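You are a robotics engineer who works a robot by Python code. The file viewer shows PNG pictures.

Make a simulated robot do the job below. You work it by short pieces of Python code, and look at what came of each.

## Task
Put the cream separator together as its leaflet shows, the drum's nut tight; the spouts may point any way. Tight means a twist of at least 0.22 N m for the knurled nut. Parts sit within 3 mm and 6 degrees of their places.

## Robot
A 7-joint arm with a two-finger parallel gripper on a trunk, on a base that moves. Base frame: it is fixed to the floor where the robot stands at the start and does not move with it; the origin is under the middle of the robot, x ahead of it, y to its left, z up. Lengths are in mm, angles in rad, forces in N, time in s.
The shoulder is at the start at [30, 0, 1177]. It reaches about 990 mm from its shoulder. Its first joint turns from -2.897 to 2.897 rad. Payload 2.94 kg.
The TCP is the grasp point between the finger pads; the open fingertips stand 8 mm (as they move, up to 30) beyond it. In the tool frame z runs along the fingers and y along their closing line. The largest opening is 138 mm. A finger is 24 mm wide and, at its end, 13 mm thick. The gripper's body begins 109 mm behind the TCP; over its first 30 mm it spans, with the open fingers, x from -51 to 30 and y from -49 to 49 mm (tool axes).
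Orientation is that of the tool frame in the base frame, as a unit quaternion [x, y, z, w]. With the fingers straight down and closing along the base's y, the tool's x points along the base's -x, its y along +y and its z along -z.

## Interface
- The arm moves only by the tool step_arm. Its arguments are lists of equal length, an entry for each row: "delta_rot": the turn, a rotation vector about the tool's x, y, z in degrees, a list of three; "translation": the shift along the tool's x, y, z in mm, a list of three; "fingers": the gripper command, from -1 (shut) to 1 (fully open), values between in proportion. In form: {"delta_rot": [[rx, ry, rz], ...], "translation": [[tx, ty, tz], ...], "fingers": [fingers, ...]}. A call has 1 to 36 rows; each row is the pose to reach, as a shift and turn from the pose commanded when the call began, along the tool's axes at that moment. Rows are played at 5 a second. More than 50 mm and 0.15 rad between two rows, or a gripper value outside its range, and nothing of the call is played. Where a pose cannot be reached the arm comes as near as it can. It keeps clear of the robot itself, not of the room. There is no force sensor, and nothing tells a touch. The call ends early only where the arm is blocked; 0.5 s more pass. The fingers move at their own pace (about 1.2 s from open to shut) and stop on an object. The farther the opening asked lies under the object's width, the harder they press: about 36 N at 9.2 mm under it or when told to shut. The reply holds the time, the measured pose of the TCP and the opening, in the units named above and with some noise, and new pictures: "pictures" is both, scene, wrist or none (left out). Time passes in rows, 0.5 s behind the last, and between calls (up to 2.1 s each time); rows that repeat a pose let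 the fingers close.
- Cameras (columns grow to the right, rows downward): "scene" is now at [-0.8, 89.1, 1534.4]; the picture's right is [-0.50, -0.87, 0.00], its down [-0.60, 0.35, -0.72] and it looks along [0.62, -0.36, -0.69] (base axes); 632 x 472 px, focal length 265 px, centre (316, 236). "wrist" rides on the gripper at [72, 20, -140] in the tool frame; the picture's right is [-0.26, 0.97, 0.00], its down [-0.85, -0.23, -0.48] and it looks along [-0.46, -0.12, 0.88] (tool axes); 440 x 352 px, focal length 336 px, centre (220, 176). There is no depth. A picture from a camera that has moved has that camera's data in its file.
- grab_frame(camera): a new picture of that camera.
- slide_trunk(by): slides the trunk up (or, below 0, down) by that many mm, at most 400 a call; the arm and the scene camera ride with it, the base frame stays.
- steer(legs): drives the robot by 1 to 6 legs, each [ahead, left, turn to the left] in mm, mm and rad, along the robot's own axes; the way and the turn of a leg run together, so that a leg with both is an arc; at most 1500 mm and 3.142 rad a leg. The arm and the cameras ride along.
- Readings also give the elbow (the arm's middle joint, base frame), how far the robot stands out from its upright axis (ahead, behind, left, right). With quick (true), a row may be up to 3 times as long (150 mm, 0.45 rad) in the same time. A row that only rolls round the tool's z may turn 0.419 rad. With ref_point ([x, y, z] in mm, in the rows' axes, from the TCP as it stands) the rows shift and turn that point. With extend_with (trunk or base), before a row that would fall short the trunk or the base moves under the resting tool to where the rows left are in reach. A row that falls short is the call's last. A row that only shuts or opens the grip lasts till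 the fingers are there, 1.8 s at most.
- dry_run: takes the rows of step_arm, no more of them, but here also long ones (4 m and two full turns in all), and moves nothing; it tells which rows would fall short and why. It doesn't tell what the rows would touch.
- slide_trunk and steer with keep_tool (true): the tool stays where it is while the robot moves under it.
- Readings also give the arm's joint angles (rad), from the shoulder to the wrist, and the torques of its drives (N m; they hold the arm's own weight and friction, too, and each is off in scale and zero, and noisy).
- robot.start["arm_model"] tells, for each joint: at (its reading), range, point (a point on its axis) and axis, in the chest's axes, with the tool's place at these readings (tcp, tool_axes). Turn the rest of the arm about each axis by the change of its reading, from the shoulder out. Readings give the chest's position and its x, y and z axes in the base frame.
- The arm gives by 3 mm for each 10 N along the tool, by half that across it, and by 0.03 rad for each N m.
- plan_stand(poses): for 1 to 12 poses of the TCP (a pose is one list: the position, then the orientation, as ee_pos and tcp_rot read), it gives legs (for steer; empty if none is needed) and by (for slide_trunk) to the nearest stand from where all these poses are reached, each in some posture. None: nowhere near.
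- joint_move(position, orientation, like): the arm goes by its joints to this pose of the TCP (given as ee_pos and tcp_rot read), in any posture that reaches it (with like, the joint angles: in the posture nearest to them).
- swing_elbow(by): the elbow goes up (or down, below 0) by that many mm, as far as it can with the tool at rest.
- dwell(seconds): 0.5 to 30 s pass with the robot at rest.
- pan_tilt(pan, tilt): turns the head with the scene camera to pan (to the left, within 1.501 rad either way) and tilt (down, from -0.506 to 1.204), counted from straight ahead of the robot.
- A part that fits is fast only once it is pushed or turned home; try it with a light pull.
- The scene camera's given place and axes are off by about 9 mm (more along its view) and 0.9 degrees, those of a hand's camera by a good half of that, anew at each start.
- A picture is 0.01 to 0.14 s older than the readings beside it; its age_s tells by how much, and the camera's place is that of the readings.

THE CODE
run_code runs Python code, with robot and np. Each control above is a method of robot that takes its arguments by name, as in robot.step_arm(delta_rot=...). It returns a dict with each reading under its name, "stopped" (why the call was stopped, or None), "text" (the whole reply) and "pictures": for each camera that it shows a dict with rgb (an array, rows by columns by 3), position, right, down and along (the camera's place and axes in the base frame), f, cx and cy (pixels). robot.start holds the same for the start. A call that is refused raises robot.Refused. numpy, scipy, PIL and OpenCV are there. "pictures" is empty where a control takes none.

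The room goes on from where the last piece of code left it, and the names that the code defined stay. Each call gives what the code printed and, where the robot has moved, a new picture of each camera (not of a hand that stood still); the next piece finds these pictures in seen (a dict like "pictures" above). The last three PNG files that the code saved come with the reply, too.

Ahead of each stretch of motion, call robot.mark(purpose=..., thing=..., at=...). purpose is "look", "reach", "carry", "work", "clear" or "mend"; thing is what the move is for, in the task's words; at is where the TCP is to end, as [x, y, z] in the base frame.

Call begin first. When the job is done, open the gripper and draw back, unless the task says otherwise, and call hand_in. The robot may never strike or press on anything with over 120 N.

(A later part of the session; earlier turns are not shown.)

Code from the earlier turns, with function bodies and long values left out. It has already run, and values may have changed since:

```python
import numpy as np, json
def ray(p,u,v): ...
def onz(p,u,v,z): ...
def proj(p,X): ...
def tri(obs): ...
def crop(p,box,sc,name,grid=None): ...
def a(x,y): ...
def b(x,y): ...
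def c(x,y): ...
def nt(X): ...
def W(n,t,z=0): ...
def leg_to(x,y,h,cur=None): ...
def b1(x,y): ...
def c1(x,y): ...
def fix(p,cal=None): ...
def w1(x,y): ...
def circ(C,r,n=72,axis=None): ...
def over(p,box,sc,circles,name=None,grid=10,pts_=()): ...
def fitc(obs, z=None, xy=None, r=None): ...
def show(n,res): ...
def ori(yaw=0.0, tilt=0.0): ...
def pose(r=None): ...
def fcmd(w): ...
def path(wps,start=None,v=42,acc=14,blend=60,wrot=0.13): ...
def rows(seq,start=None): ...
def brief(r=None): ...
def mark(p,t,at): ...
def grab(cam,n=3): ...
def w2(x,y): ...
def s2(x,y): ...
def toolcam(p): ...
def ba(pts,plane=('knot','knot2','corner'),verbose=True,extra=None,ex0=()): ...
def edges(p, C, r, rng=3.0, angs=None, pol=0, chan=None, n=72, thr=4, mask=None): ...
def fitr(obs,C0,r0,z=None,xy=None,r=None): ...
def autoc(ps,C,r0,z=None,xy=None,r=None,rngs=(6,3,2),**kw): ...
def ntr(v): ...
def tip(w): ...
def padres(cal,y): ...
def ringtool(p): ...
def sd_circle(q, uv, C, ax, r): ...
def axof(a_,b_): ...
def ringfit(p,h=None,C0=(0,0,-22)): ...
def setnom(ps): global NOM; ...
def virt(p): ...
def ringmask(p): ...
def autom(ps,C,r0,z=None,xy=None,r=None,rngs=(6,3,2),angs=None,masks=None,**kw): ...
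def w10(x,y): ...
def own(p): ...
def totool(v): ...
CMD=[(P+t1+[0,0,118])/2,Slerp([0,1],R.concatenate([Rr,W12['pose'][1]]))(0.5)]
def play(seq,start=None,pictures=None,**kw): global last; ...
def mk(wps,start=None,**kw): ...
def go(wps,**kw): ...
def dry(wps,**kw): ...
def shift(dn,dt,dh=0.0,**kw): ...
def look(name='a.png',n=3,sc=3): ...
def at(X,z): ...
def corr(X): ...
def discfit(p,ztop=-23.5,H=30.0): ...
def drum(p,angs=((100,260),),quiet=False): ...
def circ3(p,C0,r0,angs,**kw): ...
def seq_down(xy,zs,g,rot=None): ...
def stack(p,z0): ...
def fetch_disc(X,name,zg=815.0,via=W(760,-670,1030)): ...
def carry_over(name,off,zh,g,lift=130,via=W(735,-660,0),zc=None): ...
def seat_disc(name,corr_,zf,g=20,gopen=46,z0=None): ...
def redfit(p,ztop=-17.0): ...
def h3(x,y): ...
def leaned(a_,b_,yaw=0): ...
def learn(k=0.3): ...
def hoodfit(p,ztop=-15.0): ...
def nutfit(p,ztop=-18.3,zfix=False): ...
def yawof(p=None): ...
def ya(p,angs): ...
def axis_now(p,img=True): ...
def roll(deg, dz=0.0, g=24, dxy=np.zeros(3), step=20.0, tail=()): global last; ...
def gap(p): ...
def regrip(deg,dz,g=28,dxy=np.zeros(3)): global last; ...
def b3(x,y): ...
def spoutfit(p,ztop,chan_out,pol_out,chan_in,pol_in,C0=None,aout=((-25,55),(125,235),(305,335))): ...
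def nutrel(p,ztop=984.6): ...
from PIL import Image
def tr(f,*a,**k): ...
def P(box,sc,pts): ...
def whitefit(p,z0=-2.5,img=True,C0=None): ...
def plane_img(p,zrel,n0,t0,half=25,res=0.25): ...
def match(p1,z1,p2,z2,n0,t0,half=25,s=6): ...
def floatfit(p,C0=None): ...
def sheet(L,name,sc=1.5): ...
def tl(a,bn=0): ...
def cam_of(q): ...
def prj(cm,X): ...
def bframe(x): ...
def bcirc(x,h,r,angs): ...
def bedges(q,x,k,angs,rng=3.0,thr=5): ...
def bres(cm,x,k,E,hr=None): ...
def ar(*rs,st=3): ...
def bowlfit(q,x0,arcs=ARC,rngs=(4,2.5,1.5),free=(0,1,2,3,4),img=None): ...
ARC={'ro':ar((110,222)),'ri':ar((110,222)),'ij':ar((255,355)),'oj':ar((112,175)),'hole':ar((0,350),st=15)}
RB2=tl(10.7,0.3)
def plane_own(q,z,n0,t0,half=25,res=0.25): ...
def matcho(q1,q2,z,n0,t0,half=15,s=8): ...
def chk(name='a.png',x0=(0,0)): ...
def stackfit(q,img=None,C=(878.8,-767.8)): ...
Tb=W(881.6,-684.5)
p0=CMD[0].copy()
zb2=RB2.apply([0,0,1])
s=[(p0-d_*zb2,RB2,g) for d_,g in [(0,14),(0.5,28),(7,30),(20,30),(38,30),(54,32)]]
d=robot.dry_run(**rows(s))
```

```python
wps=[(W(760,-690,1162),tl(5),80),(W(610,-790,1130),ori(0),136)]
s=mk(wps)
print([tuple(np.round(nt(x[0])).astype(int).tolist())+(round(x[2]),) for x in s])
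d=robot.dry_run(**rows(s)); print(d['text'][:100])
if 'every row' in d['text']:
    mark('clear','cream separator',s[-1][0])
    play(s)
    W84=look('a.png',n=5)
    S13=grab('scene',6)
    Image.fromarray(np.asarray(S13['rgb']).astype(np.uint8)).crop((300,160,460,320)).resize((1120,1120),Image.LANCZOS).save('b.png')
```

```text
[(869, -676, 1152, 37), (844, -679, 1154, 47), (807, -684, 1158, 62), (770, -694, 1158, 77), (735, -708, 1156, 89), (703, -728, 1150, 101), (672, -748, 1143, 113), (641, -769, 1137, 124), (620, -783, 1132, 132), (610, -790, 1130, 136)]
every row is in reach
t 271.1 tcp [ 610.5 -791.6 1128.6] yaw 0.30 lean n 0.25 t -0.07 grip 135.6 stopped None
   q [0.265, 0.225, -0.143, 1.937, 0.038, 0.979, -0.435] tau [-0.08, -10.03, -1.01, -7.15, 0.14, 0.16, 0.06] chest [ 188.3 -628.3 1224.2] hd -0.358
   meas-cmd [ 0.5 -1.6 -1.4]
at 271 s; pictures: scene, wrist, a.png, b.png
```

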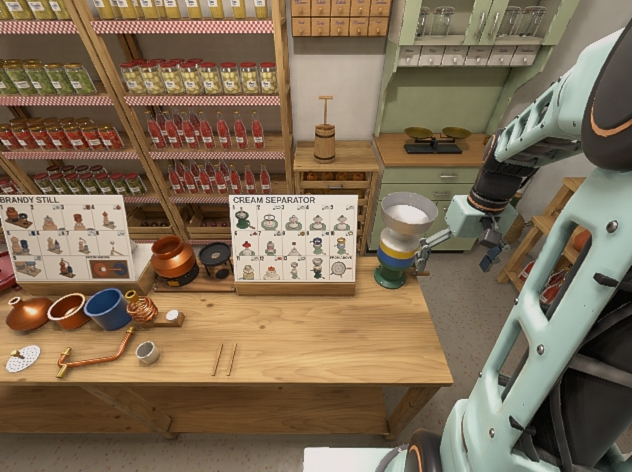

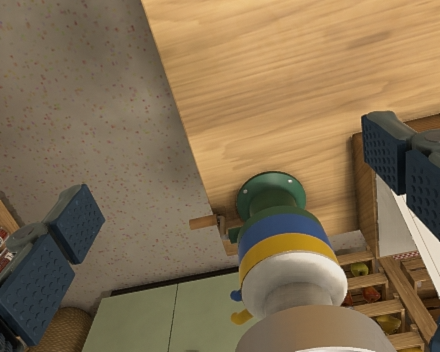

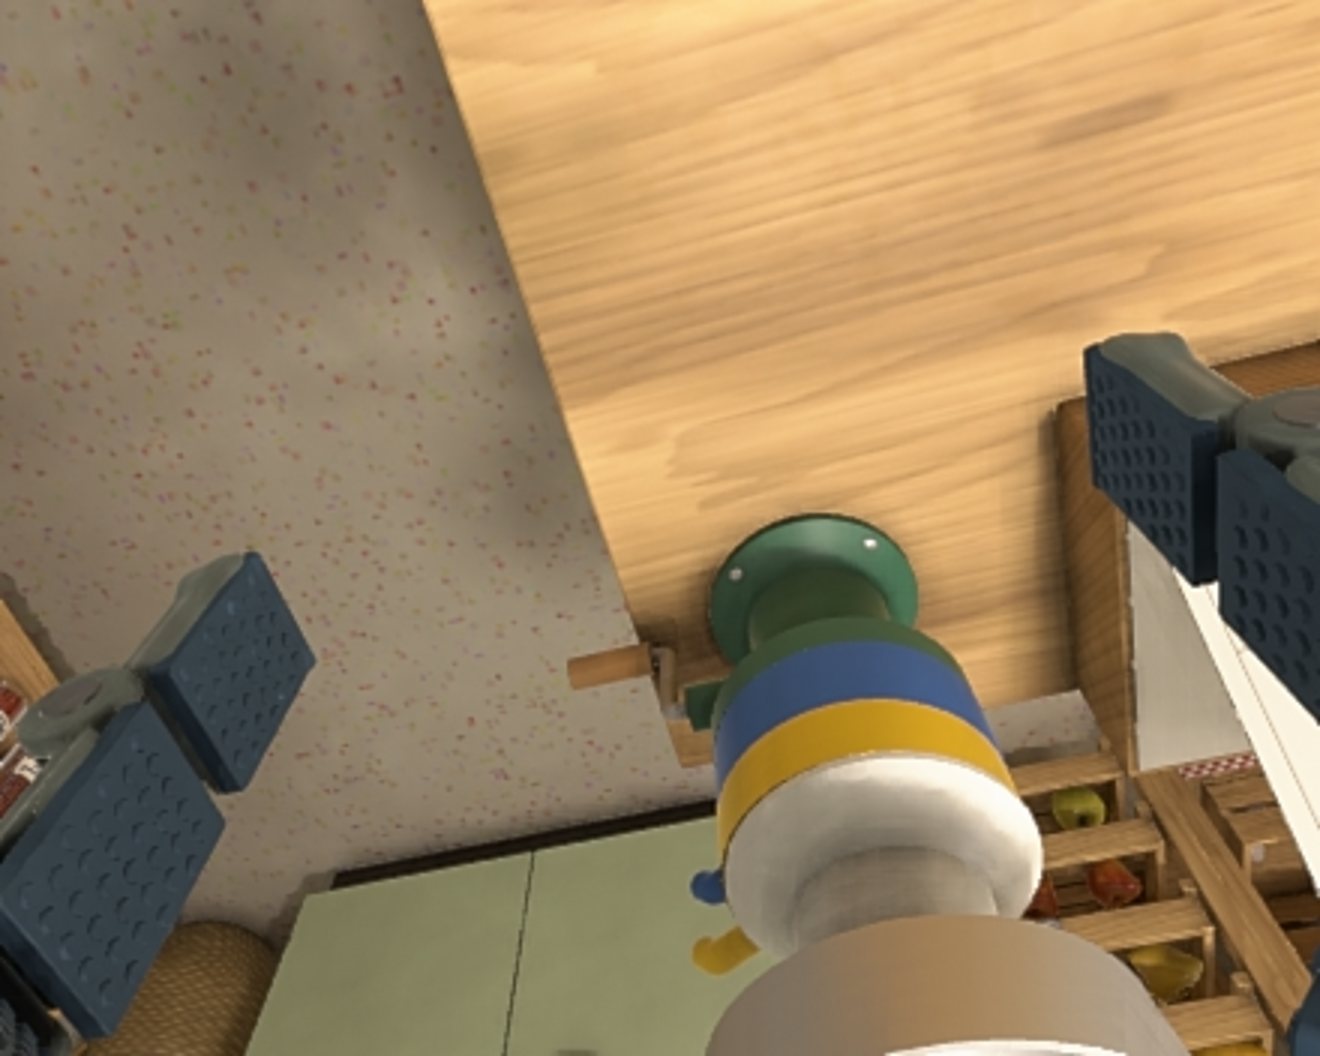

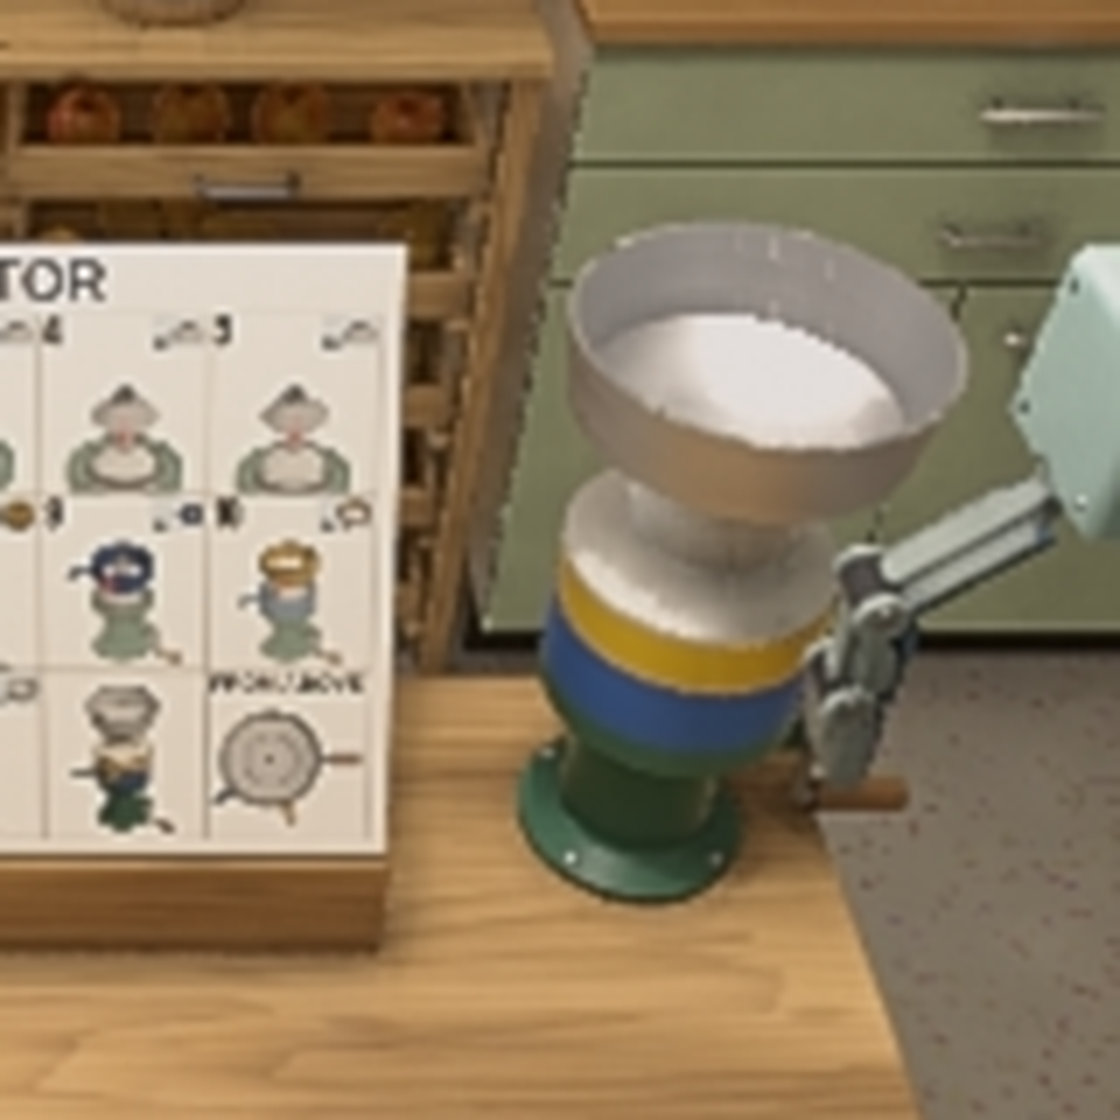

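Request:
hand_in()

```text
Handed in.
```

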